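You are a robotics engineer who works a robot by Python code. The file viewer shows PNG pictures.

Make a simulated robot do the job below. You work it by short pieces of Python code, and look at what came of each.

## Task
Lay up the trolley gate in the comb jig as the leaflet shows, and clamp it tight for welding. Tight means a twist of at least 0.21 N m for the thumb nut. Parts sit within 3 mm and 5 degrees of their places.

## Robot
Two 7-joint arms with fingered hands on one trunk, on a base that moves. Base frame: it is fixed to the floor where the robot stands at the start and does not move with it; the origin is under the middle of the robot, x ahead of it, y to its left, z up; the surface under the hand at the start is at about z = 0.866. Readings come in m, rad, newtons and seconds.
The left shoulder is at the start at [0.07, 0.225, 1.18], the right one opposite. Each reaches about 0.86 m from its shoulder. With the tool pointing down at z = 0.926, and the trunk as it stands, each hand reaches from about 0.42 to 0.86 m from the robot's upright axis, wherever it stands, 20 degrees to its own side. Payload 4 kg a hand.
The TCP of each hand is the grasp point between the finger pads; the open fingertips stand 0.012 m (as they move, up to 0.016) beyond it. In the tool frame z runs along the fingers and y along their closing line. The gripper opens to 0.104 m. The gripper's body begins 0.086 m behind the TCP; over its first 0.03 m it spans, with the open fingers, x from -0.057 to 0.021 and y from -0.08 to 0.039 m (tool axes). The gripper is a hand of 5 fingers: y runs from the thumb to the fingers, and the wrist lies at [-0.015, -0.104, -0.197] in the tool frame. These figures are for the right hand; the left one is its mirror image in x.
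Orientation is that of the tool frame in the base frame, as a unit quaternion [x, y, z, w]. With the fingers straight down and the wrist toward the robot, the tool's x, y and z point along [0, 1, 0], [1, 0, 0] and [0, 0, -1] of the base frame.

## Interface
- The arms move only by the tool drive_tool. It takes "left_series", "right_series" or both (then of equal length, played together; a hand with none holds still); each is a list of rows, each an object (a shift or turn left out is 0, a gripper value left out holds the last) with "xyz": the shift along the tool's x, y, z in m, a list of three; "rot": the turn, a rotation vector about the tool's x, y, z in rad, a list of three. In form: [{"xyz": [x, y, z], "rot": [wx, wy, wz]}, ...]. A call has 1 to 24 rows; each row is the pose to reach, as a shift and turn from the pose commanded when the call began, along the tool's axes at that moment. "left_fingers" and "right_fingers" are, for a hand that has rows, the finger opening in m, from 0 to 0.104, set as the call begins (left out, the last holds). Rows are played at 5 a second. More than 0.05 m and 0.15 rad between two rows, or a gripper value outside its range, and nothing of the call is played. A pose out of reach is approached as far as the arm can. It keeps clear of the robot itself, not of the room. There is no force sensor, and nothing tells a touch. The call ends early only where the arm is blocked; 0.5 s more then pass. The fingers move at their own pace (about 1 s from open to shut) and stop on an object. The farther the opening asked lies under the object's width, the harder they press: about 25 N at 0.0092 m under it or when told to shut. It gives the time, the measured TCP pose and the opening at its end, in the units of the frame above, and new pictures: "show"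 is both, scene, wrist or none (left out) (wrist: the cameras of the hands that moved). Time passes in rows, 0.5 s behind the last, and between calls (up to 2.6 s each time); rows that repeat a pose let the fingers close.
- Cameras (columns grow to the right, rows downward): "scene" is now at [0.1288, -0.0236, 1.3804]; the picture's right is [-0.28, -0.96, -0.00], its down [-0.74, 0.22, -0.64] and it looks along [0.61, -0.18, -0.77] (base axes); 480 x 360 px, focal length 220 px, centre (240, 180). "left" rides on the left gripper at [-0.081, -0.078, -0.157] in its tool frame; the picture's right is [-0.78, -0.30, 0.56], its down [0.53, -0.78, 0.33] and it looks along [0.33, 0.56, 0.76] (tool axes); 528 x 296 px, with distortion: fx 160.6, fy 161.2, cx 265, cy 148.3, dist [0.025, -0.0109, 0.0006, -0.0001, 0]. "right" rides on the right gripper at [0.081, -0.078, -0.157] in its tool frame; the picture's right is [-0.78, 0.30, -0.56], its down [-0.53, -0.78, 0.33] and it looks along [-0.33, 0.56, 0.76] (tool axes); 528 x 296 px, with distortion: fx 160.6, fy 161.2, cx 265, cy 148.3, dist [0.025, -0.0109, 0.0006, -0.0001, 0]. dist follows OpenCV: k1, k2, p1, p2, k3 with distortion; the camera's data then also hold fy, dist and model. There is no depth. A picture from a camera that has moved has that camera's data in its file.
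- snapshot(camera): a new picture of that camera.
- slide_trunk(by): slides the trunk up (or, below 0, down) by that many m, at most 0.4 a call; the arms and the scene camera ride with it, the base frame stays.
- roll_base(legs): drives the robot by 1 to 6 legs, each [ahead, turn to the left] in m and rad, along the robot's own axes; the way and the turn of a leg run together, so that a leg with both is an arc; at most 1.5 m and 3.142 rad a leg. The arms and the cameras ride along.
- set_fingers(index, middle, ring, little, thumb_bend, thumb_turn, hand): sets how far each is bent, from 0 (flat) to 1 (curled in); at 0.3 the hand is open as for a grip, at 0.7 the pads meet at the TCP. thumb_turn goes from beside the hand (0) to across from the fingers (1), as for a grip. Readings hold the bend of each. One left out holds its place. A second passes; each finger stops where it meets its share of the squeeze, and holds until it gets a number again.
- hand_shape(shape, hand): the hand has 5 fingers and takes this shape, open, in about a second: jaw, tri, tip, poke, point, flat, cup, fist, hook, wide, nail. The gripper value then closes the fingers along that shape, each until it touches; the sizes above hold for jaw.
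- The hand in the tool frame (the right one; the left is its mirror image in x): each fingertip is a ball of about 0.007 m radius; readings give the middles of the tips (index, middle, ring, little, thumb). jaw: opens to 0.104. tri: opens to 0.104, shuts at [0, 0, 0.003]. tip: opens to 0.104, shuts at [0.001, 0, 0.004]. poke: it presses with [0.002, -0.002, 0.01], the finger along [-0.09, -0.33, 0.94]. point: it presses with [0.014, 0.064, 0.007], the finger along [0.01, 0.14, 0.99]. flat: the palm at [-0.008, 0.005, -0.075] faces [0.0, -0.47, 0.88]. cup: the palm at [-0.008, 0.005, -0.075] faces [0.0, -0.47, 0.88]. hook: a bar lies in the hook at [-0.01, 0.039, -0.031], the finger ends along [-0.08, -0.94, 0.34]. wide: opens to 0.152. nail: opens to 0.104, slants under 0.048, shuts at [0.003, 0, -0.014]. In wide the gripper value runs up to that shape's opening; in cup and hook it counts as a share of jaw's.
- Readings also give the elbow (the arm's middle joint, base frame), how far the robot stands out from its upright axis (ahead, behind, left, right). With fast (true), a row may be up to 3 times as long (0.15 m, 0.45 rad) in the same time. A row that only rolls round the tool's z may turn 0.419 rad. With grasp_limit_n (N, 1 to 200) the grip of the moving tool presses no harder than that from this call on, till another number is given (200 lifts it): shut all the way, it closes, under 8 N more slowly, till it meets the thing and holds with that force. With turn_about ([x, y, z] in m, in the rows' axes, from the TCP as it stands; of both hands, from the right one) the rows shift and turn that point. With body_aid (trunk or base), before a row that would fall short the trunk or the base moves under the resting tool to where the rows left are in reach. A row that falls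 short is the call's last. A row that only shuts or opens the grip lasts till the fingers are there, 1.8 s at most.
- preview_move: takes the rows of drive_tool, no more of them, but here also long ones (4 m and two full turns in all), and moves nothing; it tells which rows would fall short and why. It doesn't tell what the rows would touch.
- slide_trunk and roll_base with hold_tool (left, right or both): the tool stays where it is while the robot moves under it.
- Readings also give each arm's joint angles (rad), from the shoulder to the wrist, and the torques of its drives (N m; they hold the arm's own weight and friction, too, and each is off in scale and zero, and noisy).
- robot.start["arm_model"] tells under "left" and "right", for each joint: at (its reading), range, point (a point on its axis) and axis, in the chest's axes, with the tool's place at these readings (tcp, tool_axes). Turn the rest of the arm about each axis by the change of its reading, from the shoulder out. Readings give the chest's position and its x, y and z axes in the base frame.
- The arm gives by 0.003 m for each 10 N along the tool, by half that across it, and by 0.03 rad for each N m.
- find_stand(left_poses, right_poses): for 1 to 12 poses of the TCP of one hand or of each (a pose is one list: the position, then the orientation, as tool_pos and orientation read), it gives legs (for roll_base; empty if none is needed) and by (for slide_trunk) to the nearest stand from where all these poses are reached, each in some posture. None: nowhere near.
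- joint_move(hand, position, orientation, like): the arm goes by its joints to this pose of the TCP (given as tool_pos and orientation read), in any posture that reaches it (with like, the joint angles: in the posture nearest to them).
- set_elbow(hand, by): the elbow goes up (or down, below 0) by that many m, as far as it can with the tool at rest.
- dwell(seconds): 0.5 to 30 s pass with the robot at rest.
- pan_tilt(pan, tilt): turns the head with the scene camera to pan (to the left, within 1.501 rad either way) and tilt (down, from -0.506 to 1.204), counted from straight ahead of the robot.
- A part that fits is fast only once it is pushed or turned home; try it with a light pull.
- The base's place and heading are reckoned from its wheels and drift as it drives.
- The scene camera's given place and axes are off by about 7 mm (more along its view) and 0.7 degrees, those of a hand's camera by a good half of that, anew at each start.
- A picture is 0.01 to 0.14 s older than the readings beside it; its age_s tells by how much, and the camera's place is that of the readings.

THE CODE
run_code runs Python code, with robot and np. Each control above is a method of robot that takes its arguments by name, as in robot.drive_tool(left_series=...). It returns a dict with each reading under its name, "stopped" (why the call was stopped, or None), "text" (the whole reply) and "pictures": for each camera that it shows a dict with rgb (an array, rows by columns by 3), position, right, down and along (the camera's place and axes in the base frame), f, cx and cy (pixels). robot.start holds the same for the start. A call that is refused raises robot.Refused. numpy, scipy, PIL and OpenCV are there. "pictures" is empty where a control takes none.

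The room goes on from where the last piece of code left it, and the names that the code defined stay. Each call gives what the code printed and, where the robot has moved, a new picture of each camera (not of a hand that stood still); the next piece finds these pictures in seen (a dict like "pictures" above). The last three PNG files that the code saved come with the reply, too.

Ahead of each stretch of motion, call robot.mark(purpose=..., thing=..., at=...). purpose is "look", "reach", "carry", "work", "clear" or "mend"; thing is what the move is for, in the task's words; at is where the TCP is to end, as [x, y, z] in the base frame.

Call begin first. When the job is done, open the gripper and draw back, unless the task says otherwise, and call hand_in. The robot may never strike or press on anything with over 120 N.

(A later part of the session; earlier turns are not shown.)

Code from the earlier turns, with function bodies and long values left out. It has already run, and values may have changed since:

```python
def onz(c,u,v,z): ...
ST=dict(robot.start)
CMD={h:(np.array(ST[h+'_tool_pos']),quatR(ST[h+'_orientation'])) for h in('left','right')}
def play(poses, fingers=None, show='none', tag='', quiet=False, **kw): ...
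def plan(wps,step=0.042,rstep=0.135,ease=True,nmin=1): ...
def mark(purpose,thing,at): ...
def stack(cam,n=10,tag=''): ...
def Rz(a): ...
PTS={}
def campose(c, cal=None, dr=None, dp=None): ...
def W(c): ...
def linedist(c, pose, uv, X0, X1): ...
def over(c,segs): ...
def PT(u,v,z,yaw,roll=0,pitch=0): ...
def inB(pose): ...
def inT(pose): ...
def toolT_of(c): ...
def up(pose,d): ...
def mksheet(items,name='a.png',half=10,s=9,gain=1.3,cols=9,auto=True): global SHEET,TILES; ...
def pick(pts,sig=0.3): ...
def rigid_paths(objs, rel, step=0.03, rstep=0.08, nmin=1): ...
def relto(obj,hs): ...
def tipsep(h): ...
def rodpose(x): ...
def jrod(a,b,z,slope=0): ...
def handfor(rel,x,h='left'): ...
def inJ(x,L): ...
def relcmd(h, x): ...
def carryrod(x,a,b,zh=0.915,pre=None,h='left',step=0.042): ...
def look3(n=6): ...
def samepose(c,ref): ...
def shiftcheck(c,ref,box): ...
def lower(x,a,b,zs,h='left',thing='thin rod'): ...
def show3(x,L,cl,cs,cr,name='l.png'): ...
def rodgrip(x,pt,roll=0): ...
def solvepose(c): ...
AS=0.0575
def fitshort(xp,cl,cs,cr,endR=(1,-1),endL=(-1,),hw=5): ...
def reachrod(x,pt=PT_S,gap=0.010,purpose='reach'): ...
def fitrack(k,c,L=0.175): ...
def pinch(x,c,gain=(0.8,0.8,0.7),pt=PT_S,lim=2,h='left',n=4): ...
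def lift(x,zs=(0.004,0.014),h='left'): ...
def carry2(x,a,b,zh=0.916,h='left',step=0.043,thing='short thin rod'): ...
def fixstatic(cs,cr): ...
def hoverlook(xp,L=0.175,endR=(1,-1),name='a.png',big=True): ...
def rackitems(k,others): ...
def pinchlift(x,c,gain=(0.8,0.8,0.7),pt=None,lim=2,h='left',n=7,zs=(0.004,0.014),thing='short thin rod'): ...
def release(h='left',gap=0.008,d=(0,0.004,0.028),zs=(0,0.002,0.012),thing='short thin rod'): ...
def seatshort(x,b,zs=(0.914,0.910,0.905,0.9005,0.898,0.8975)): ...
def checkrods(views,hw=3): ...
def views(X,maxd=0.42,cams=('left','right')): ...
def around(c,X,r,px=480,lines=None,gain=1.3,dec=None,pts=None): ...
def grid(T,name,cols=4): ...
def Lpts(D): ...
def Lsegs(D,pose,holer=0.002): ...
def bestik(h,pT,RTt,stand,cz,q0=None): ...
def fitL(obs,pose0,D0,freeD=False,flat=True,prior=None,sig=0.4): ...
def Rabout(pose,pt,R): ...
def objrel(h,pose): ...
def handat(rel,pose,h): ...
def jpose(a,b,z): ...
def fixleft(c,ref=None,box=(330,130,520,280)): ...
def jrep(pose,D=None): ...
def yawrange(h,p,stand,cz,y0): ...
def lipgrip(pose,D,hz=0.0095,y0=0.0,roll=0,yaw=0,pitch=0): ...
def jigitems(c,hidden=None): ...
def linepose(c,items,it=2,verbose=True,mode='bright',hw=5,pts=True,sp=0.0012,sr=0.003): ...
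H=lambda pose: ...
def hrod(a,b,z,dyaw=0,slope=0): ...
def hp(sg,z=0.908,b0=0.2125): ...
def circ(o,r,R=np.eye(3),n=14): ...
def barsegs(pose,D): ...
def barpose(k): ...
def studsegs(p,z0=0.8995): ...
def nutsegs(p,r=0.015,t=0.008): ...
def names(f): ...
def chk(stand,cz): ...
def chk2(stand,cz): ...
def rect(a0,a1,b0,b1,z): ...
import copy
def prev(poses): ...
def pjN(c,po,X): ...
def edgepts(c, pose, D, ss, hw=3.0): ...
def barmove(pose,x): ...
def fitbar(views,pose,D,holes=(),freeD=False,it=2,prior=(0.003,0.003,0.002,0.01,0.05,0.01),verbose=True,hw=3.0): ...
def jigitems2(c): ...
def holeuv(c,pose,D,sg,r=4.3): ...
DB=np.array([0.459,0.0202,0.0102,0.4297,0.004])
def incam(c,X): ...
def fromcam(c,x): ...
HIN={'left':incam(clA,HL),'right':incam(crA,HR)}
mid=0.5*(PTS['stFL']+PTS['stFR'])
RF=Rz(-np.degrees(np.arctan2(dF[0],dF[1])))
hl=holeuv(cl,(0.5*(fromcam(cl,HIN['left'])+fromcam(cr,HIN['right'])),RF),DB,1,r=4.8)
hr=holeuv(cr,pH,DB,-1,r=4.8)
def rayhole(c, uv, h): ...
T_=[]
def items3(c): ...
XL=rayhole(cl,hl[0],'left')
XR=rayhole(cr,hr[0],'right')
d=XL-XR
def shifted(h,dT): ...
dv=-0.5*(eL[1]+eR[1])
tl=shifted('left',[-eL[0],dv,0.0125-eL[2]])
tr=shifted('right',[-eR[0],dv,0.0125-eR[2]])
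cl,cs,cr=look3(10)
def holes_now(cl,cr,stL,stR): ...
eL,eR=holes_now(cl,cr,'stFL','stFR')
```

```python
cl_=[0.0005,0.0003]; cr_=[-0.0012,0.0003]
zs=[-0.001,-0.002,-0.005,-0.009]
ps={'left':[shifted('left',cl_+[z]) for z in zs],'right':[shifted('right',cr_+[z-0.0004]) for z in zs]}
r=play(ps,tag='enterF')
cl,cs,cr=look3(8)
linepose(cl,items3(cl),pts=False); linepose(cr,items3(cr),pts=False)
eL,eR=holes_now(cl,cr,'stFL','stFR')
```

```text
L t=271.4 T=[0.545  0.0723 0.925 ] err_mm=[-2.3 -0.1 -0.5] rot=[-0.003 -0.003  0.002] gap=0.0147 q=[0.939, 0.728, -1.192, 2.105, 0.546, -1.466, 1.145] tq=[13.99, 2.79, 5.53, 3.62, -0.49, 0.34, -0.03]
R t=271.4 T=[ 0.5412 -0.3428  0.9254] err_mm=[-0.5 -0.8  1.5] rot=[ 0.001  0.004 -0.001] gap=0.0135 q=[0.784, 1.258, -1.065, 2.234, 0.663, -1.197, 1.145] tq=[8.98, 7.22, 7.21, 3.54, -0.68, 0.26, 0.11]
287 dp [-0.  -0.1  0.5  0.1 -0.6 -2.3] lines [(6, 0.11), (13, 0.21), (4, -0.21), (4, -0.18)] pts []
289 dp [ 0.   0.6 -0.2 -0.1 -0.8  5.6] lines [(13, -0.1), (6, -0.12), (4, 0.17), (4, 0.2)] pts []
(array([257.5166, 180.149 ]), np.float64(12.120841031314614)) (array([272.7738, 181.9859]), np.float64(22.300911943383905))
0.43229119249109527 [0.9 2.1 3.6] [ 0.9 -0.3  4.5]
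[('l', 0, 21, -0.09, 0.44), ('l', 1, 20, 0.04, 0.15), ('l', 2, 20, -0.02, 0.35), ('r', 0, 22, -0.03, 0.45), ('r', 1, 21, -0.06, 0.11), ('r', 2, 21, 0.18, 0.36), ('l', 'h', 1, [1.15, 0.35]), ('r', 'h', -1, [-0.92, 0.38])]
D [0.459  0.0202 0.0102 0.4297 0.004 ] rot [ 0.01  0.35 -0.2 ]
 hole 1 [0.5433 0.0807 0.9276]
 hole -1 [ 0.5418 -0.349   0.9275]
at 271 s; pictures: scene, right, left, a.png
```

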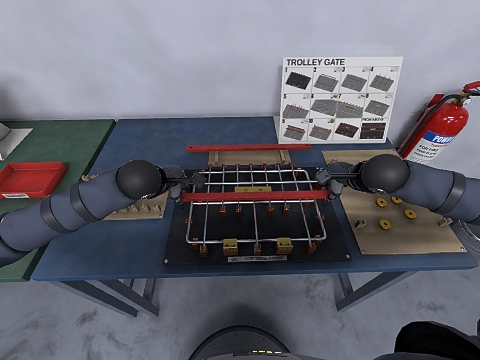

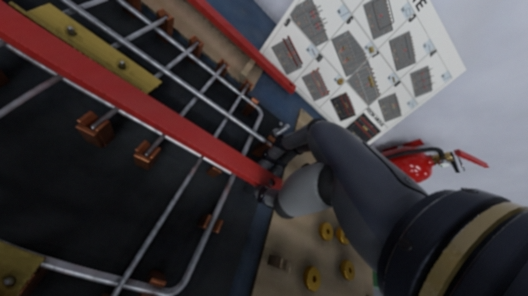

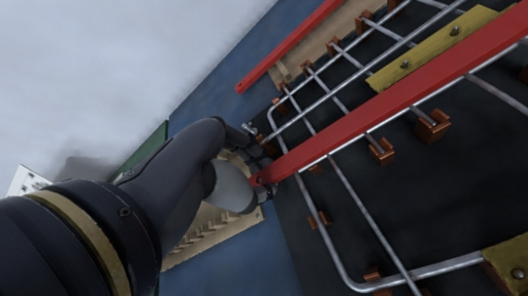

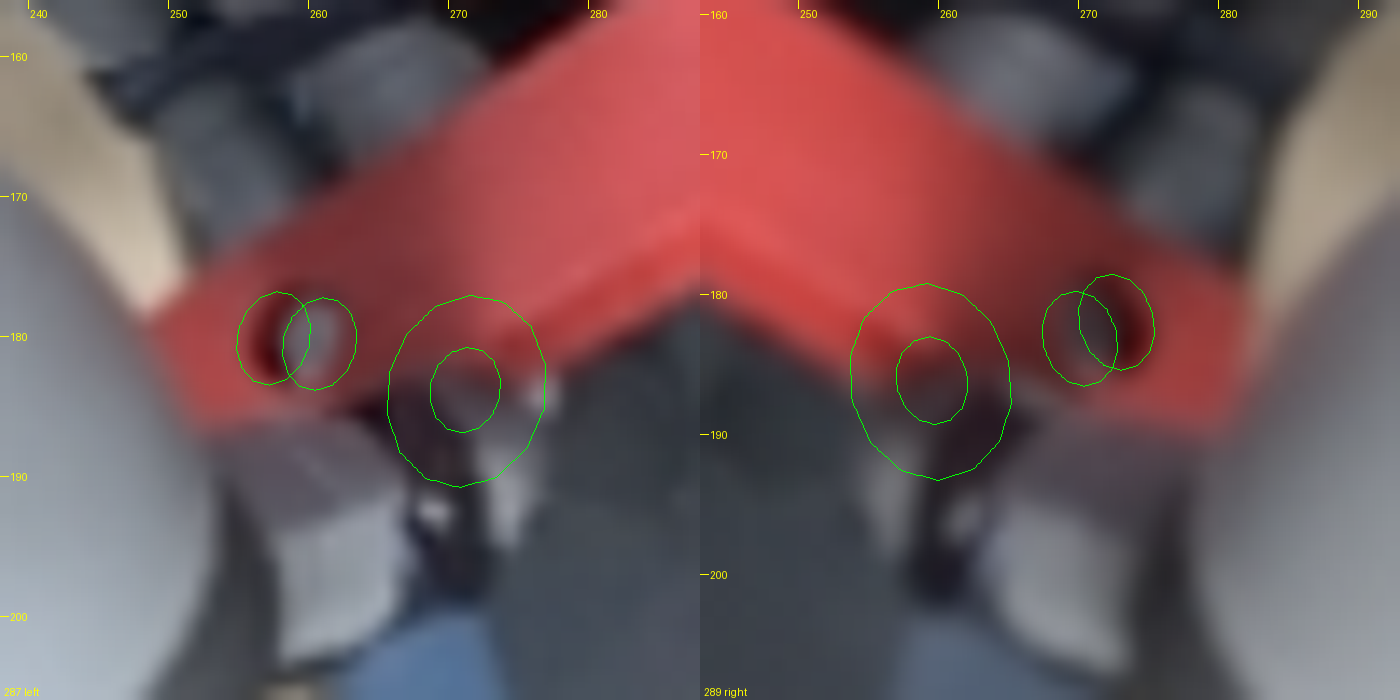

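```python
zs=[-0.005,-0.011,-0.016,-0.0187]
ps={'left':[shifted('left',[0,0,z]) for z in zs],'right':[shifted('right',[0,0,z]) for z in zs]}
r=play(ps,tag='seatF')
cl,cs,cr=look3(8)
linepose(cl,items3(cl),pts=False); linepose(cr,items3(cr),pts=False)
a,b=fromcam(cl,HIN['left']),fromcam(cr,HIN['right']); print(a,b)
PF=(np.r_[mid[:2],0.9086],RF)
T_=[]
for c,k in ((cl,'stFL'),(cr,'stFR')):
    T_.append(around(c,PTS[k]+[0,0,-0.01],0.04,px=700,lines=over(c,studsegs(PTS[k],0.9086)+[s for s in barsegs(PF,DB) if np.linalg.norm(s[0]-s[1])<0.1]),gain=1.8))
grid(T_,'a.png',2)
fitbar([(cl,np.arange(-0.05,0.18,0.01)),(cr,np.arange(-0.18,0.05,0.01))],PF,DB,prior=(0.0003,0.0003,0.003,0.005,0.1,0.001))
```

```text
L t=272.3 T=[0.5462 0.0711 0.9069] err_mm=[-1.1 -1.3  0.1] rot=[-0.004 -0.005  0.002] gap=0.0146 q=[0.908, 0.724, -1.208, 2.08, 0.506, -1.431, 1.148] tq=[12.76, 2.79, 4.9, 3.05, -0.16, 0.55, -0.06]
R t=272.3 T=[ 0.5404 -0.3425  0.9084] err_mm=[-1.4 -0.6  3.2] rot=[ 0.003  0.003 -0.001] gap=0.0135 q=[0.747, 1.244, -1.082, 2.21, 0.611, -1.164, 1.161] tq=[7.71, 6.36, 6.43, 3.27, -0.53, 0.4, 0.09]
290 dp [ 0.   0.4  0.5  0.9 -0.4 -2.3] lines [(5, 0.18), (13, 0.25), (4, -0.24), (4, -0.22)] pts []
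292 dp [ 0.   0.3 -0.2 -0.5 -0.7  4.3] lines [(13, -0.13), (5, -0.11), (4, 0.22), (4, 0.15)] pts []
[0.544  0.0798 0.9102] [ 0.5404 -0.349   0.9102]
[('l', 0, 21, 0.04, 0.16), ('l', 1, 20, 0.11, 0.1), ('l', 2, 20, 0.15, 0.11), ('r', 0, 22, 0.07, 0.52), ('r', 1, 20, -0.14, 0.26), ('r', 2, 21, -0.2, 0.35)]
D [0.459  0.0202 0.0102 0.4297 0.004 ] rot [ 0.37  1.85 -0.34]
 hole 1 [0.5417 0.0803 0.9148]
 hole -1 [ 0.5392 -0.3494  0.9121]
at 272 s; pictures: scene, right, left, a.png
```

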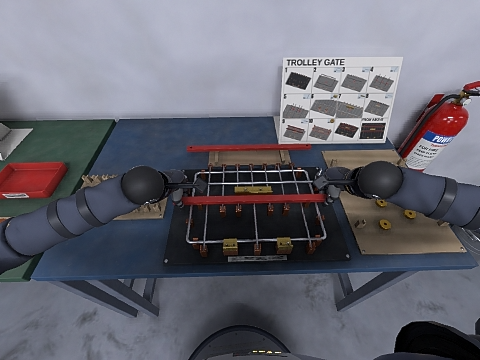

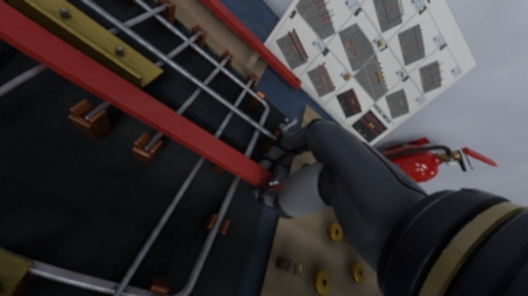

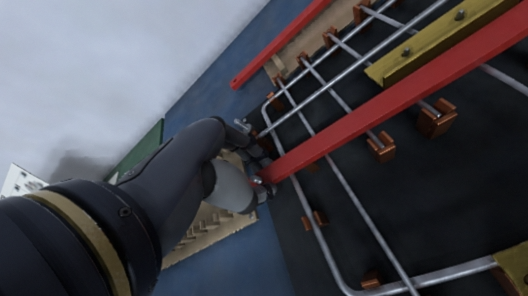

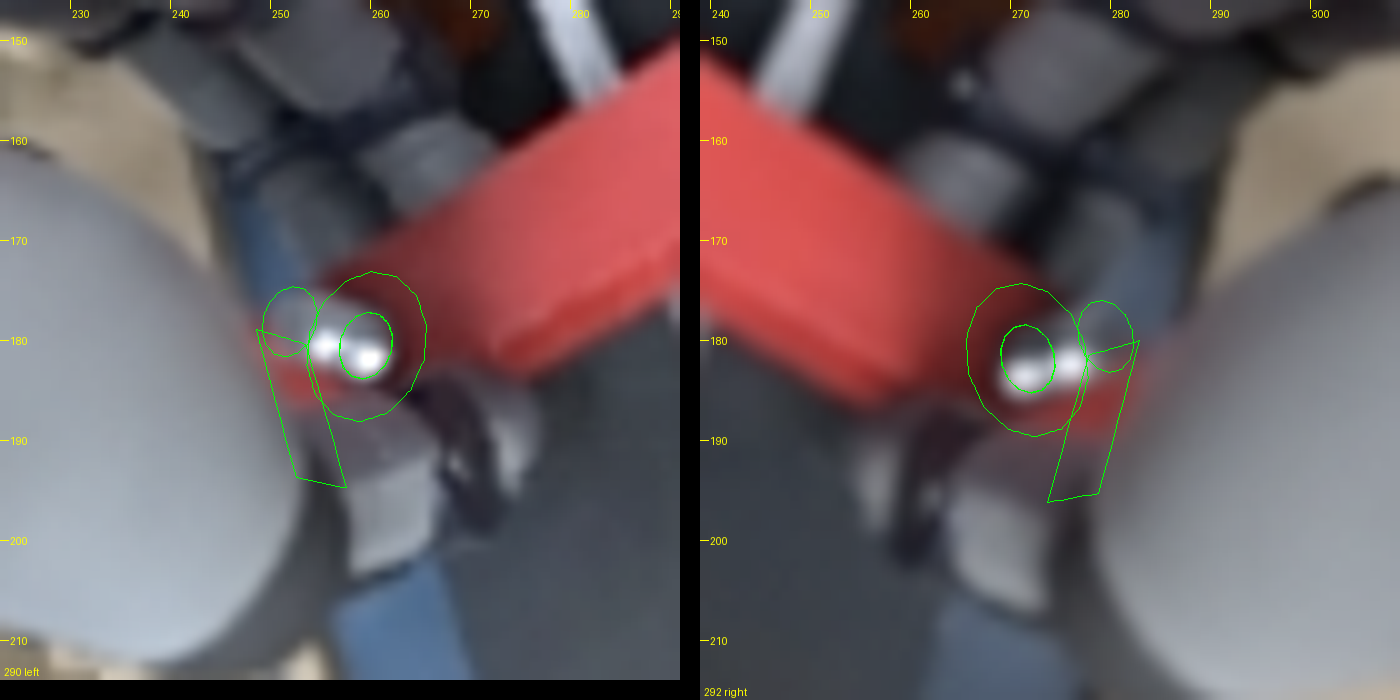

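```python
mark('clear','clamp bar',up(CMD['left'],0.03)[0])
yB=-np.degrees(np.arctan2(PTS['hBL'][0]-PTS['hBR'][0],PTS['hBL'][1]-PTS['hBR'][1]))
dB=(PTS['hBL']-PTS['hBR']); dB/=np.linalg.norm(dB)
GB={'left':PTS['hBL']-0.030*dB,'right':PTS['hBR']+0.030*dB}
# left hand measured about 1.5 mm short in u under this reach
ps={}
first={h:[CMD[h],CMD[h],up(CMD[h],0.008),up(CMD[h],0.028)] for h in ('left','right')}
keep=copy.deepcopy(CMD)
for h in first: CMD[h]=first[h][-1]
w={}
for h,du in (('left',0.001),('right',-0.0005)):
    p=inT(keep[h])[0]; g=GB[h]+[du,0,0]
    w[h]=[PT(p[0]+0.025,p[1],0.952,yB),PT(g[0]-0.05,g[1],0.952,yB),PT(g[0],g[1],0.925,yB),PT(g[0],g[1],0.906,yB)]
ps=plan(w,step=0.034)
CMD.update(keep)
for h in ps: ps[h]=first[h]+list(ps[h])
for a,b in zip(ps['left'],ps['right']): print(np.round(inT(a)[0],4),np.round(inT(b)[0],4))
prev(ps)
```

```text
[0.5473 0.0724 0.9068] [ 0.5418 -0.342   0.9052]
[0.5473 0.0724 0.9068] [ 0.5418 -0.342   0.9052]
[0.5473 0.0724 0.9148] [ 0.5418 -0.342   0.9132]
[0.5473 0.0724 0.9348] [ 0.5418 -0.342   0.9332]
[0.5613 0.0724 0.9445] [ 0.5558 -0.342   0.9438]
[0.5902 0.07   0.952 ] [ 0.5849 -0.3398  0.952 ]
[0.6215 0.0659 0.952 ] [ 0.6167 -0.3361  0.952 ]
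[0.6529 0.0618 0.952 ] [ 0.6485 -0.3323  0.952 ]
[0.6842 0.0576 0.952 ] [ 0.6803 -0.3286  0.952 ]
[0.7155 0.0535 0.952 ] [ 0.712  -0.3248  0.952 ]
[0.7469 0.0494 0.952 ] [ 0.7438 -0.321   0.952 ]
[0.7753 0.049  0.938 ] [ 0.7723 -0.3207  0.938 ]
[0.7994 0.049  0.9204] [ 0.7964 -0.3207  0.9204]
[0.7994 0.049  0.906 ] [ 0.7964 -0.3207  0.906 ]
every row is in reach
left fingertips at the last pose, as now bent (base frame): [[0.805, -0.134, 0.902], [0.808, -0.118, 0.902], [0.795, -0.097, 0.972], [0.796, -0.086, 0.977], [0.777, -0.119, 0.903]]
right fingertips at the last pose, as now bent (base frame): [[0.728, -0.477, 0.903], [0.724, -0.495, 0.903], [0.702, -0.506, 0.972], [0.698, -0.518, 0.977], [0.698, -0.48, 0.904]]
at 272 s; pictures: scene
```

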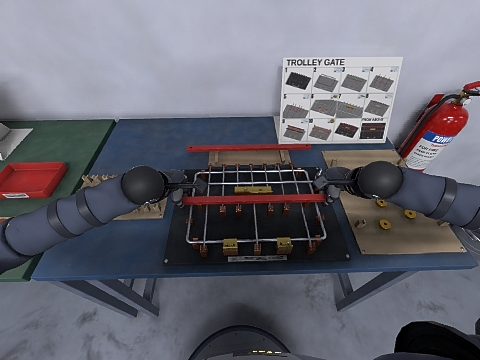

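```python
mark('clear','clamp bar',ps['left'][3][0])
r=play({h:ps[h][:4] for h in ps},{'left':0.031,'right':0.032},tag='relF')
clF,csF,crF=look3(6)
mark('reach','clamp bar',ps['left'][-1][0])
r=play({h:ps[h][4:] for h in ps},tag='overB')
cl,cs,cr=look3(8)
BBp=barpose('B')
T_=[]
for c,k in ((clF,'stFL'),(crF,'stFR')):
    T_.append(around(c,PTS[k]+[0,0,-0.01],0.04,px=700,lines=over(c,studsegs(PTS[k],0.9086)[:14]+[s for s in barsegs(PF,DB) if np.linalg.norm(s[0]-s[1])<0.1]),gain=1.8))
for c,k in ((cl,'hBL'),(cr,'hBR')):
    T_.append(around(c,PTS[k],0.06,px=700,lines=over(c,[s for s in barsegs(BBp,DB) if np.linalg.norm(s[0]-s[1])<0.1]),gain=1.4))
grid(T_,'b.png',2)
mksheet([(cl,'sBL hBL rkBR brFL'),(cr,'sBR hBR brFR trBL')],name='a.png')
```

```text
L t=274.6 T=[0.5431 0.0713 0.9357] err_mm=[-4.2 -1.   0.9] rot=[-0.003 -0.003  0.002] gap=0.0313 q=[0.969, 0.733, -1.19, 2.119, 0.576, -1.485, 1.15] tq=[14.08, 2.47, 5.17, 2.78, -0.28, 0.38, -0.08]
R t=274.6 T=[ 0.5414 -0.342   0.9358] err_mm=[-0.4 -0.   2.6] rot=[ 0.003  0.003 -0.001] gap=0.0305 q=[0.796, 1.262, -1.045, 2.243, 0.689, -1.215, 1.133] tq=[8.86, 6.31, 7.43, 2.94, -0.46, 0.11, 0.04]
L t=277.2 T=[0.7951 0.0488 0.9067] err_mm=[-4.3 -0.3  0.7] rot=[-0.001 -0.002 -0.001] gap=0.0313 q=[1.196, 0.166, -1.152, 0.836, 0.712, -1.014, 0.614] tq=[20.89, 0.81, 3.53, 3.94, -0.07, 0.7, -0.02]
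R t=277.2 T=[ 0.7971 -0.3202  0.91  ] err_mm=[0.7 0.6 4. ] rot=[ 0.002 -0.001 -0.002] gap=0.0305 q=[1.101, 0.609, -1.066, 1.11, 0.805, -1.023, 0.569] tq=[17.91, 3.61, 6.98, 4.4, -0.38, 0.53, 0.12]
at 277 s; pictures: scene, right, left, b.png, a.png
```

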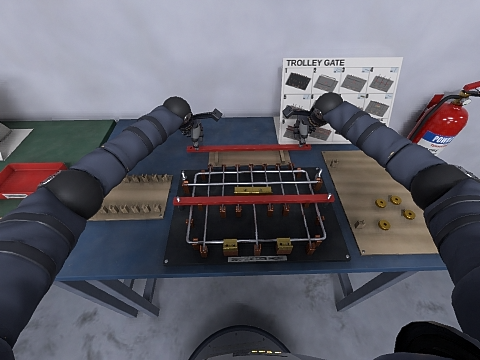

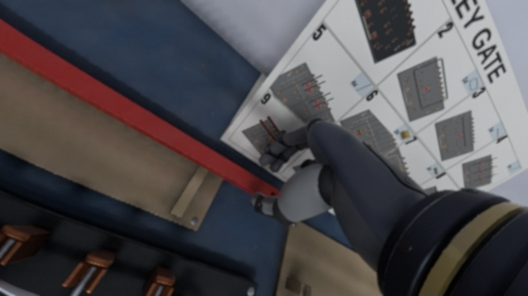

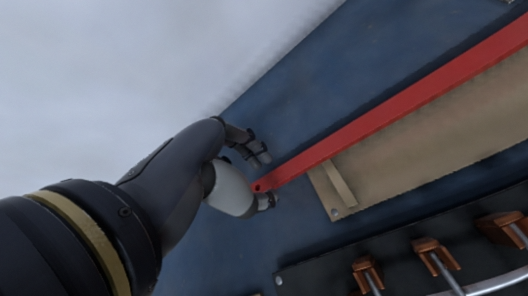

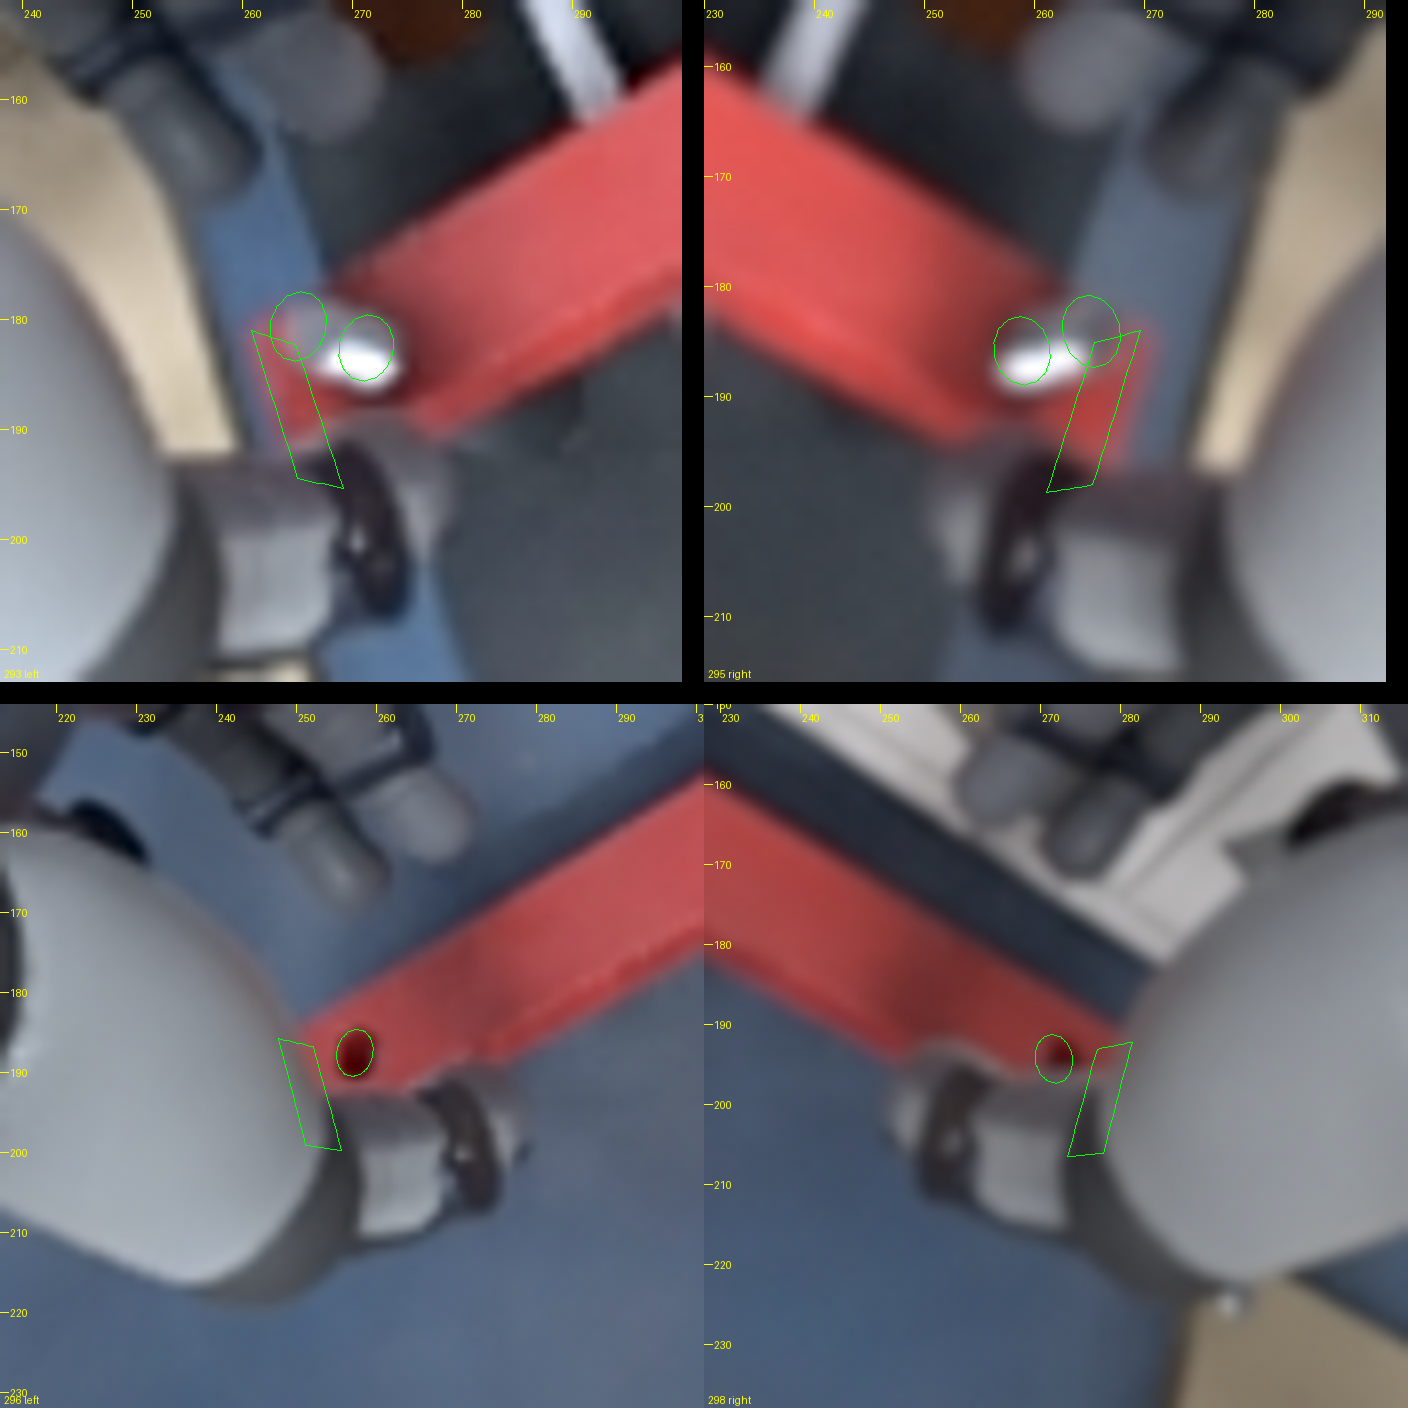

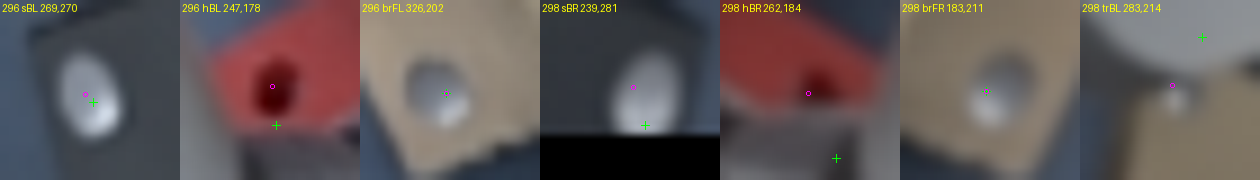

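```python
pick([(90,96),(275,88),(437,92),(1000,88),(646,98),(818,91)])
solvepose(cl); solvepose(cr)
pB,_=fitbar([(cl,np.arange(-0.05,0.17,0.01)),(cr,np.arange(-0.17,0.05,0.01))],BBp,DB,prior=(0.003,0.0003,0.00001,0.00001,0.00001,0.01))
for c,h in ((cl,'left'),(cr,'right')):
    print(h,np.round(toolT_of(c)[0],4),np.round(inT(CMD[h])[0],4),GB[h], np.round(np.array(ST[h+'_fingertips'])[[0,1,4]]*1000,1).tolist())
r=robot.preview_move(left_series=[{'xyz':[0,0,0]}],right_series=[{'xyz':[0,0,0]}]); print(r['text'][:700])
for h in ('left','right'):
    tips=np.array(ST[h+'_fingertips']); print(h,np.round(CMD[h][0]+tips@CMD[h][1].T,4))
```

```text
296 dp [-0.2 -0.1  0.4  0.4  0.3 -2.6] res [[-0.2, -0.2], [-0.2, 0.0], [1.1, 0.2]]
298 dp [-0.4  0.4 -1.5  2.   0.2  1.3] res [[-0.3, 0.3], [-0.0, -0.8], [0.2, 0.2]]
[('l', 0, 23, 0.06, 0.21), ('l', 1, 22, -0.17, 0.16), ('l', 2, 23, -0.14, 0.18), ('r', 0, 23, 0.32, 0.06), ('r', 1, 17, 0.02, 0.15), ('r', 2, 23, -0.0, 0.1)]
D [0.459  0.0202 0.0102 0.4297 0.004 ] rot [ 0.   -0.   -0.27]
 hole 1 [0.798  0.079  0.8818]
 hole -1 [ 0.7959 -0.3507  0.8818]
left [0.795  0.0491 0.9065] [0.7994 0.049  0.906 ] [0.7984 0.049  0.8818] [[-9.1, 21.5, 3.7], [9.3, 22.9, 4.5], [0.8, -23.5, 2.9]]
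right [ 0.7966 -0.3192  0.9089] [ 0.7964 -0.3207  0.906 ] [ 0.7969 -0.3207  0.8818] [[9.0, 22.7, 4.5], [-9.1, 23.2, 4.3], [-0.1, -24.2, 3.6]]
every row is in reach
left fingertips at the last pose, as now bent (base frame): [[0.813, -0.136, 0.902], [0.817, -0.119, 0.902], [0.792, -0.097, 0.962], [0.793, -0.086, 0.968], [0.77, -0.117, 0.903]]
right fingertips at the last pose, as now bent (base frame): [[0.737, -0.479, 0.903], [0.733, -0.497, 0.903], [0.7, -0.506, 0.963], [0.696, -0.517, 0.969], [0.689, -0.478, 0.904]]
left [[ 0.8137 -0.1361  0.9023]
 [ 0.8191 -0.1185  0.9015]
 [ 0.7937 -0.0964  0.9622]
 [ 0.7949 -0.085   0.9684]
 [ 0.7719 -0.1167  0.9031]]
right [[ 0.737  -0.4793  0.9015]
 [ 0.7335 -0.4971  0.9017]
 [ 0.7008 -0.5058  0.9619]
 [ 0.6972 -0.5174  0.9693]
 [ 0.6892 -0.478   0.9024]]
at 277 s; pictures: scene
```

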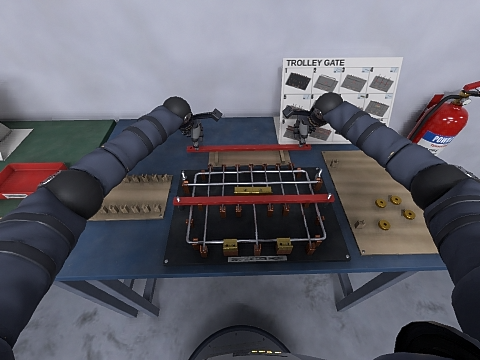

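```python
BBp=pB
gl=PT(0.7994+0.003,0.049,0.8812,yB); gr=PT(0.7964,-0.3207,0.8800,yB)
mark('reach','clamp bar',gl[0])
r=play({'left':[up(gl,0.011),up(gl,0.002),gl],'right':[up(gr,0.011),up(gr,0.002),gr]},tag='downB')
cl0=stack('left',4); cr0=stack('right',4)
for c,h in ((cl0,'left'),(cr0,'right')): print(h,np.round(toolT_of(c)[0],4))
```

```text
L t=278.3 T=[0.8001 0.0495 0.8812] err_mm=[-2.3  0.5  0. ] rot=[-0.001 -0.002 -0.001] gap=0.0313 q=[1.175, 0.126, -1.15, 0.74, 0.705, -0.946, 0.585] tq=[20.71, -0.07, 3.13, 3.2, -0.03, 0.73, -0.07]
R t=278.3 T=[ 0.7969 -0.3204  0.8823] err_mm=[0.5 0.3 2.3] rot=[ 0.002 -0.001 -0.002] gap=0.0305 q=[1.065, 0.59, -1.068, 1.068, 0.784, -0.969, 0.569] tq=[18.27, 3.34, 6.17, 4.65, -0.22, 0.45, 0.08]
left [0.7997 0.0498 0.8816]
right [ 0.797  -0.3199  0.8825]
at 278 s; pictures: scene, right, left
```

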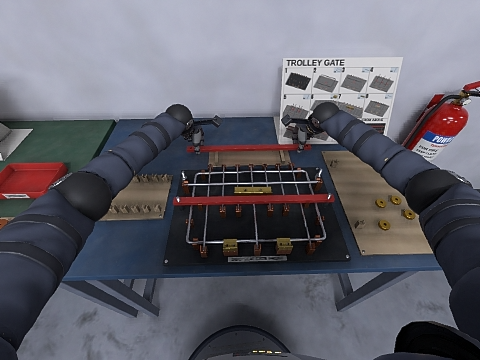

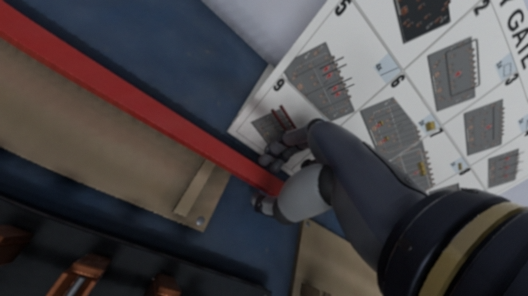

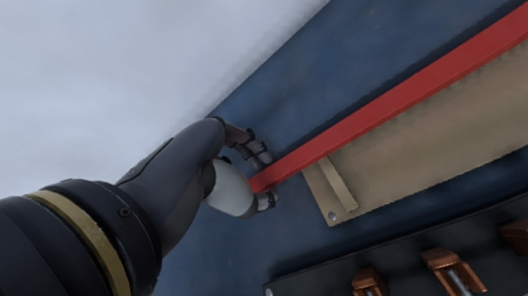

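```python
r=play({'left':[gl]*4,'right':[gr]*4},{'left':0.0,'right':0.0},tag='closeB',grasp_limit_n=18)
for h in ('left','right'): print(h,tipsep(h),np.round(np.array(ST[h+'_fingertips'])[[0,1,4]]*1000,1).tolist())
clB,csB,crB=look3(10)
T_=[]
for c,k in ((clB,'hBL'),(crB,'hBR')):
    T_.append(around(c,GB[c['cam']],0.06,px=780,lines=over(c,[s for s in barsegs(BBp,DB) if np.linalg.norm(s[0]-s[1])<0.1]),gain=1.4))
grid(T_,'b.png',2)
mksheet([(clB,'sBL brFL'),(crB,'sBR brFR trBL'),(csB,'hBL hBR stFL stFR stBL stBR sFL sFR sBL sBR')],name='a.png')
```

```text
L t=280.0 T=[0.7994 0.0486 0.881 ] err_mm=[-3.  -0.4 -0.2] rot=[-0.004 -0.002  0.001] gap=0.0128 q=[1.175, 0.126, -1.15, 0.738, 0.703, -0.942, 0.585] tq=[21.4, 0.72, 3.29, 3.67, -0.01, 0.74, -0.08]
R t=280.0 T=[ 0.7968 -0.3203  0.8826] err_mm=[0.4 0.4 2.6] rot=[ 0.002 -0.001 -0.002] gap=0.0121 q=[1.065, 0.59, -1.068, 1.07, 0.784, -0.969, 0.569] tq=[18.29, 3.14, 6.66, 4.12, -0.34, 0.43, 0.08]
left 0.029150000000000002 [[-9.2, 11.1, 5.9], [7.1, 13.0, 2.5], [-0.1, -17.1, 2.5]]
right 0.02885 [[8.4, 14.5, 5.8], [-8.1, 13.6, 4.8], [-0.4, -14.8, 3.3]]
at 280 s; pictures: scene, right, left, b.png, a.png
```

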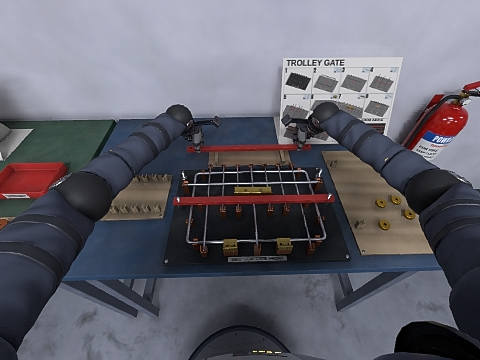

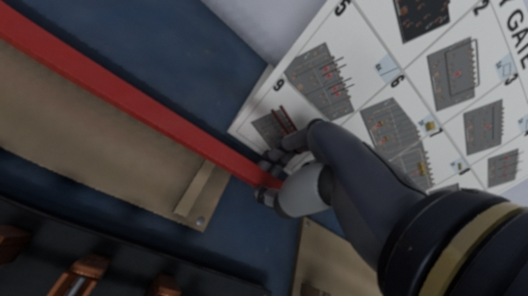

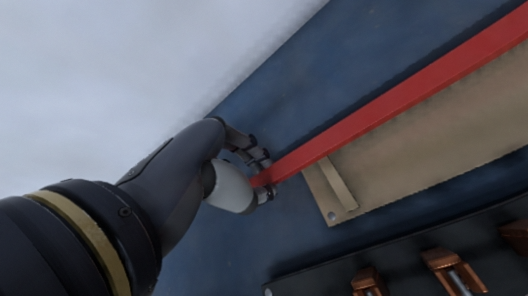

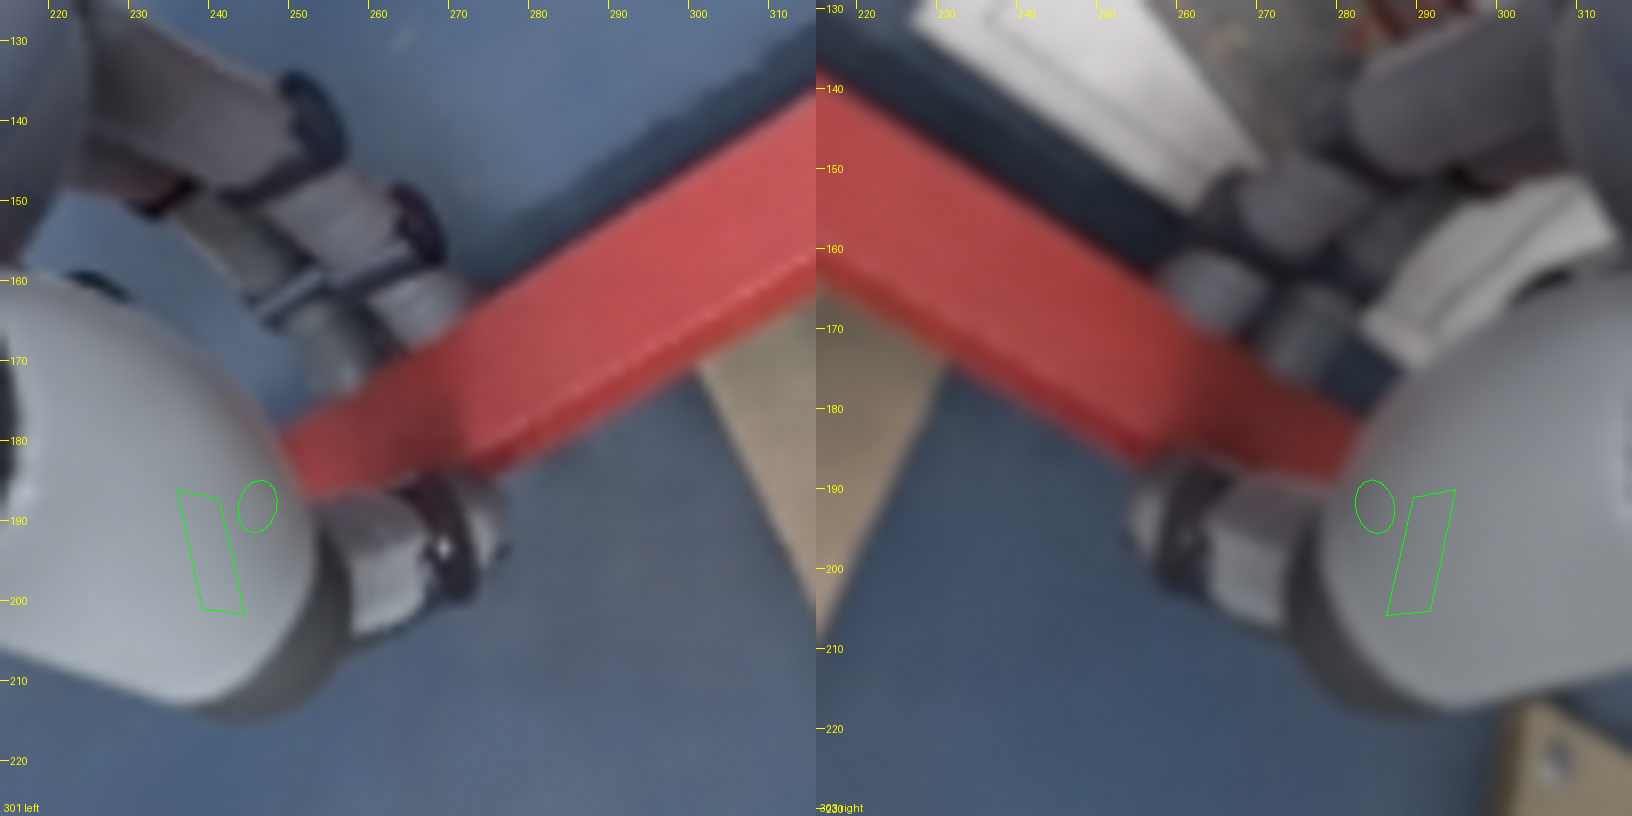

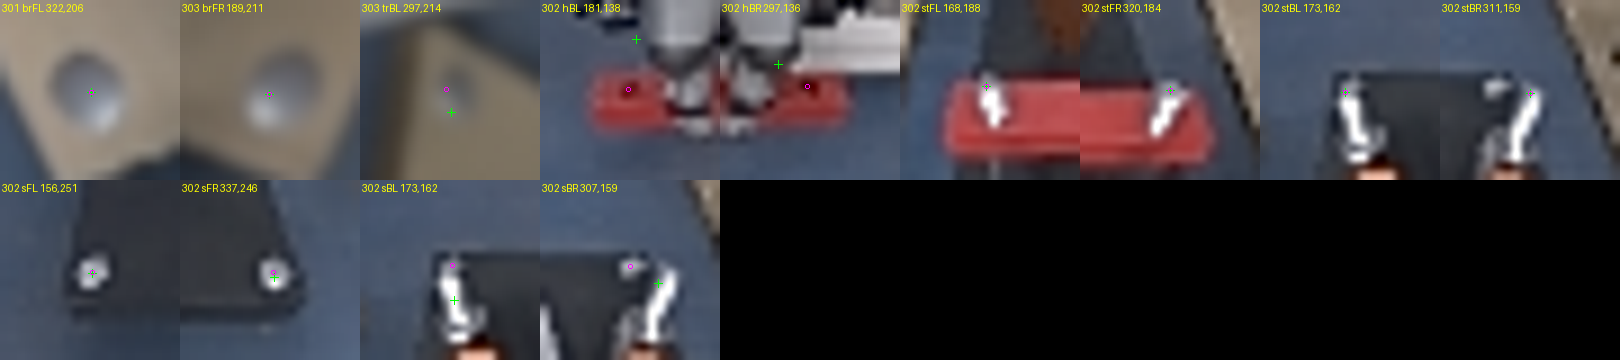

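```python
pick([(88,90),(281,89),(455,91)])
solvepose(clB); solvepose(crB)
SL,SR=np.arange(-0.05,0.16,0.01),np.arange(-0.16,0.05,0.01)
pB2,_=fitbar([(clB,SL),(crB,SR)],BBp,DB,prior=(0.003,0.00001,0.00001,0.00001,0.02,0.01))
# each end from its own camera
HIN={}; BIN={}
for c,h,sg,ss in ((clB,'left',1,SL),(crB,'right',-1,SR)):
    p_,_=fitbar([(c,ss)],pB2,DB,prior=(0.003,0.00001,0.00001,0.00001,0.00001,0.01))
    X=p_[0]+p_[1]@np.array([0,sg*DB[3]/2,0]); HIN[h]=incam(c,X); BIN[h]=(incam(c,p_[0]),campose(c)[1].T@p_[1])
    print(h,X,HIN[h])
HL,HR=fromcam(clB,HIN['left']),fromcam(crB,HIN['right'])
mid=0.5*(PTS['stBL']+PTS['stBR']); dF=(PTS['stBL']-PTS['stBR']); dF/=np.linalg.norm(dF)
RF=Rz(-np.degrees(np.arctan2(dF[0],dF[1])))
dA=HL-HR; pose0=(0.5*(HL+HR),Rz(-np.degrees(np.arctan2(dA[0],dA[1]))))
rel=relto(pose0,('left','right'))
mark('carry','clamp bar',PT(0.6394,0.05,0.9085,0)[0])
r=play({'left':[up(gl,0.006),up(gl,0.018)],'right':[up(gr,0.006),up(gr,0.018)]},tag='liftB')
for h in ('left','right'): print(h,tipsep(h),np.round(np.array(ST[h+'_fingertips'])[[0,1,4]]*1000,1).tolist())
cl=stack('left',4); cr=stack('right',4)
def inhandcheck(c,h):
    p,R=campose(c); P=(p+R@BIN[h][0],R@BIN[h][1])
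    e=edgepts(c,P,DB,SL[-8:] if h=='left' else SR[:8])
    L=[(DB[1]/2,0),(-DB[1]/2,0),(-DB[1]/2,-DB[2])]; o=[]
    for k in (0,1,2):
        uv=np.array([x[2] for x in e if x[0]==k])
        if len(uv): o.append(round(float(np.median(linedist(c,(p,R),uv,P[0]+P[1]@np.array([L[k][0],-0.1,L[k][1]]),P[0]+P[1]@np.array([L[k][0],0.1,L[k][1]])))),2))
    return o
print(inhandcheck(clB,'left'),inhandcheck(cl,'left'),inhandcheck(crB,'right'),inhandcheck(cr,'right'))
p1=(pose0[0]+[0,0,0.018],pose0[1])
objs=[p1,(p1[0]+[-0.006,0,0.024],p1[1]),(np.r_[p1[0][:2]+[-0.05,0],0.95],p1[1]),(np.r_[mid[:2]+[0.03,0],0.95],RF),(np.r_[mid[:2]+[0.005,0],0.946],RF),(np.r_[mid[:2],0.9395],RF)]
ps=rigid_paths(objs,rel,step=0.026)
for a,b in zip(ps['left'],ps['right']): print(np.round(inT(a)[0],4),np.round(inT(b)[0],4))
prev(ps)
```

```text
301 dp [-0.3 -0.1 -0.1 -0.3  0.5  0.1] res [[0.0, 0.0]]
303 dp [-0.6  0.5 -0.4  1.4  1.1  2.2] res [[-0.0, 0.1], [-0.0, -0.2]]
[('l', 0, 21, -0.12, 0.18), ('l', 1, 20, -0.13, 0.1), ('l', 2, 20, -0.25, 0.17), ('r', 0, 21, 0.44, 0.2), ('r', 1, 20, 0.16, 0.33), ('r', 2, 21, 0.01, 0.28)]
D [0.459  0.0202 0.0102 0.4297 0.004 ] rot [ 0.   -0.1   0.04]
 hole 1 [0.7961 0.079  0.8818]
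 hole -1 [ 0.7964 -0.3507  0.8818]
[('l', 0, 21, 0.04, 0.06), ('l', 1, 20, 0.05, 0.12), ('l', 2, 20, -0.08, 0.07)]
D [0.459  0.0202 0.0102 0.4297 0.004 ] rot [ 0.   -0.1  -0.06]
 hole 1 [0.7962 0.079  0.8818]
 hole -1 [ 0.7957 -0.3507  0.8818]
left [0.7962 0.079  0.8818] [-0.0233  0.0509  0.2   ]
[('r', 0, 21, 0.26, 0.07), ('r', 1, 19, -0.03, 0.14), ('r', 2, 21, -0.2, 0.11)]
D [0.459  0.0202 0.0102 0.4297 0.004 ] rot [ 0.   -0.1  -0.18]
 hole 1 [0.7973 0.079  0.8818]
 hole -1 [ 0.7959 -0.3507  0.8818]
right [ 0.7959 -0.3507  0.8818] [0.0258 0.054  0.1986]
L t=281.0 T=[0.7999 0.0483 0.8996] err_mm=[-2.5 -0.7  0.4] rot=[-0.001 -0.002  0.001] gap=0.0127 q=[1.196, 0.143, -1.141, 0.787, 0.709, -0.993, 0.593] tq=[21.88, -0.61, 3.79, 3.89, 0.1, 0.89, -0.1]
R t=281.0 T=[ 0.7966 -0.3202  0.8997] err_mm=[0.2 0.5 1.7] rot=[ 0.003  0.    -0.002] gap=0.012 q=[1.101, 0.616, -1.093, 1.11, 0.812, -1.004, 0.585] tq=[18.63, 2.46, 7.63, 4.54, -0.17, 0.74, 0.05]
left 0.02925 [[-9.2, 11.1, 5.9], [7.6, 13.2, 3.6], [-0.1, -17.1, 2.5]]
right 0.02885 [[8.4, 14.5, 5.8], [-8.1, 13.6, 4.8], [-0.4, -14.8, 3.3]]
[0.1, -0.02, -0.04] [-0.22, -0.27, -0.31] [0.29, -0.04, -0.18] [0.35, 0.08, -0.15]
[0.7993 0.049  0.9117] [ 0.7933 -0.3207  0.9105]
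[0.7864 0.049  0.9292] [ 0.7804 -0.3207  0.928 ]
[0.7662 0.049  0.9412] [ 0.7602 -0.3207  0.94  ]
[0.7451 0.0491 0.9494] [ 0.7389 -0.3206  0.9482]
[0.7221 0.0493 0.9494] [ 0.7154 -0.3204  0.9482]
[0.6991 0.0496 0.9494] [ 0.6919 -0.3201  0.9482]
[0.676  0.0498 0.9494] [ 0.6684 -0.3198  0.9482]
[0.6528 0.0498 0.9457] [ 0.6452 -0.3198  0.9445]
[0.6455 0.0498 0.9389] [ 0.6379 -0.3198  0.9377]
every row is in reach
left fingertips at the last pose, as now bent (base frame): [[0.653, -0.1, 0.934], [0.657, -0.084, 0.935], [0.644, -0.063, 1.004], [0.645, -0.051, 1.01], [0.626, -0.085, 0.936]]
right fingertips at the last pose, as now bent (base frame): [[0.573, -0.444, 0.933], [0.569, -0.459, 0.934], [0.547, -0.472, 1.003], [0.543, -0.483, 1.008], [0.543, -0.445, 0.935]]
at 281 s; pictures: scene, right, left
```

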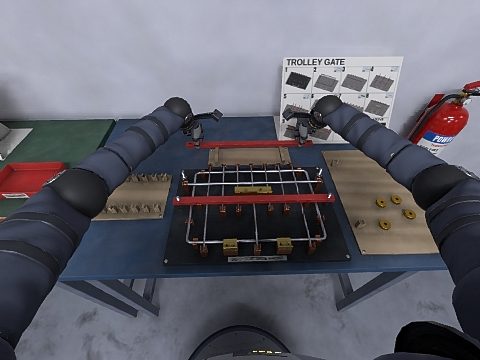

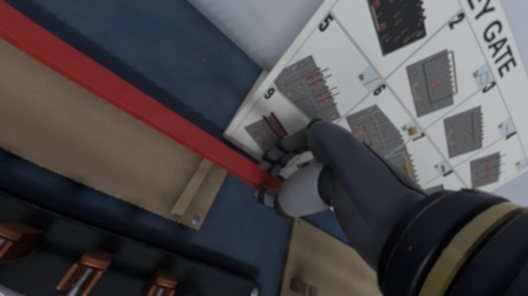

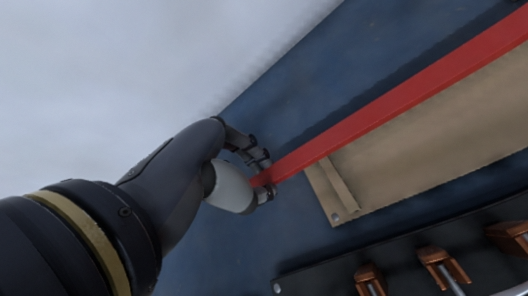

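```python
for h in ps: ps[h]=list(ps[h])+[ps[h][-1]]
r=play(ps,tag='hoverBk')
cl,cs,cr=look3(10)
print(inhandcheck(cl,'left'),inhandcheck(cr,'right'))
mksheet([(cl,'sBL stFL rkFR pinL pinR brFL'),(cr,'sBR stFR pinL pinR brFR trBL n4 n1'),(cs,'stFL stFR stBL stBR sFL sFR n1 n4 rkFR')],name='a.png')
T_=[]
for c,k in ((cl,'stBL'),(cr,'stBR'),(cs,'stBL'),(cs,'stBR')):
    X=fromcam(cl,HIN['left']) if k[-1]=='L' else fromcam(cr,HIN['right'])
    T_.append(around(c,PTS[k]+[0,0,-0.005],0.04,px=640,lines=over(c,studsegs(PTS[k])+circ(X,0.004)),gain=1.6))
grid(T_,'b.png',2)
```

```text
L t=283.3 T=[0.6415 0.0512 0.9382] err_mm=[-4.   1.3 -0.7] rot=[-0.004 -0.002  0.004] gap=0.0127 q=[1.061, 0.532, -1.171, 1.73, 0.618, -1.384, 0.993] tq=[18.12, 2.73, 6.29, 2.13, -0.59, -0.09, -0.2]
R t=283.3 T=[ 0.6376 -0.3195  0.9379] err_mm=[-0.3  0.3  0.2] rot=[ 0.004 -0.001  0.003] gap=0.0123 q=[0.944, 1.011, -1.066, 1.916, 0.74, -1.237, 0.965] tq=[13.63, 6.81, 8.19, 2.42, -0.89, -0.19, -0.08]
[-0.5, -0.32, -0.9] [0.77, 0.62, -0.07]
at 283 s; pictures: scene, right, left, a.png, b.png
```

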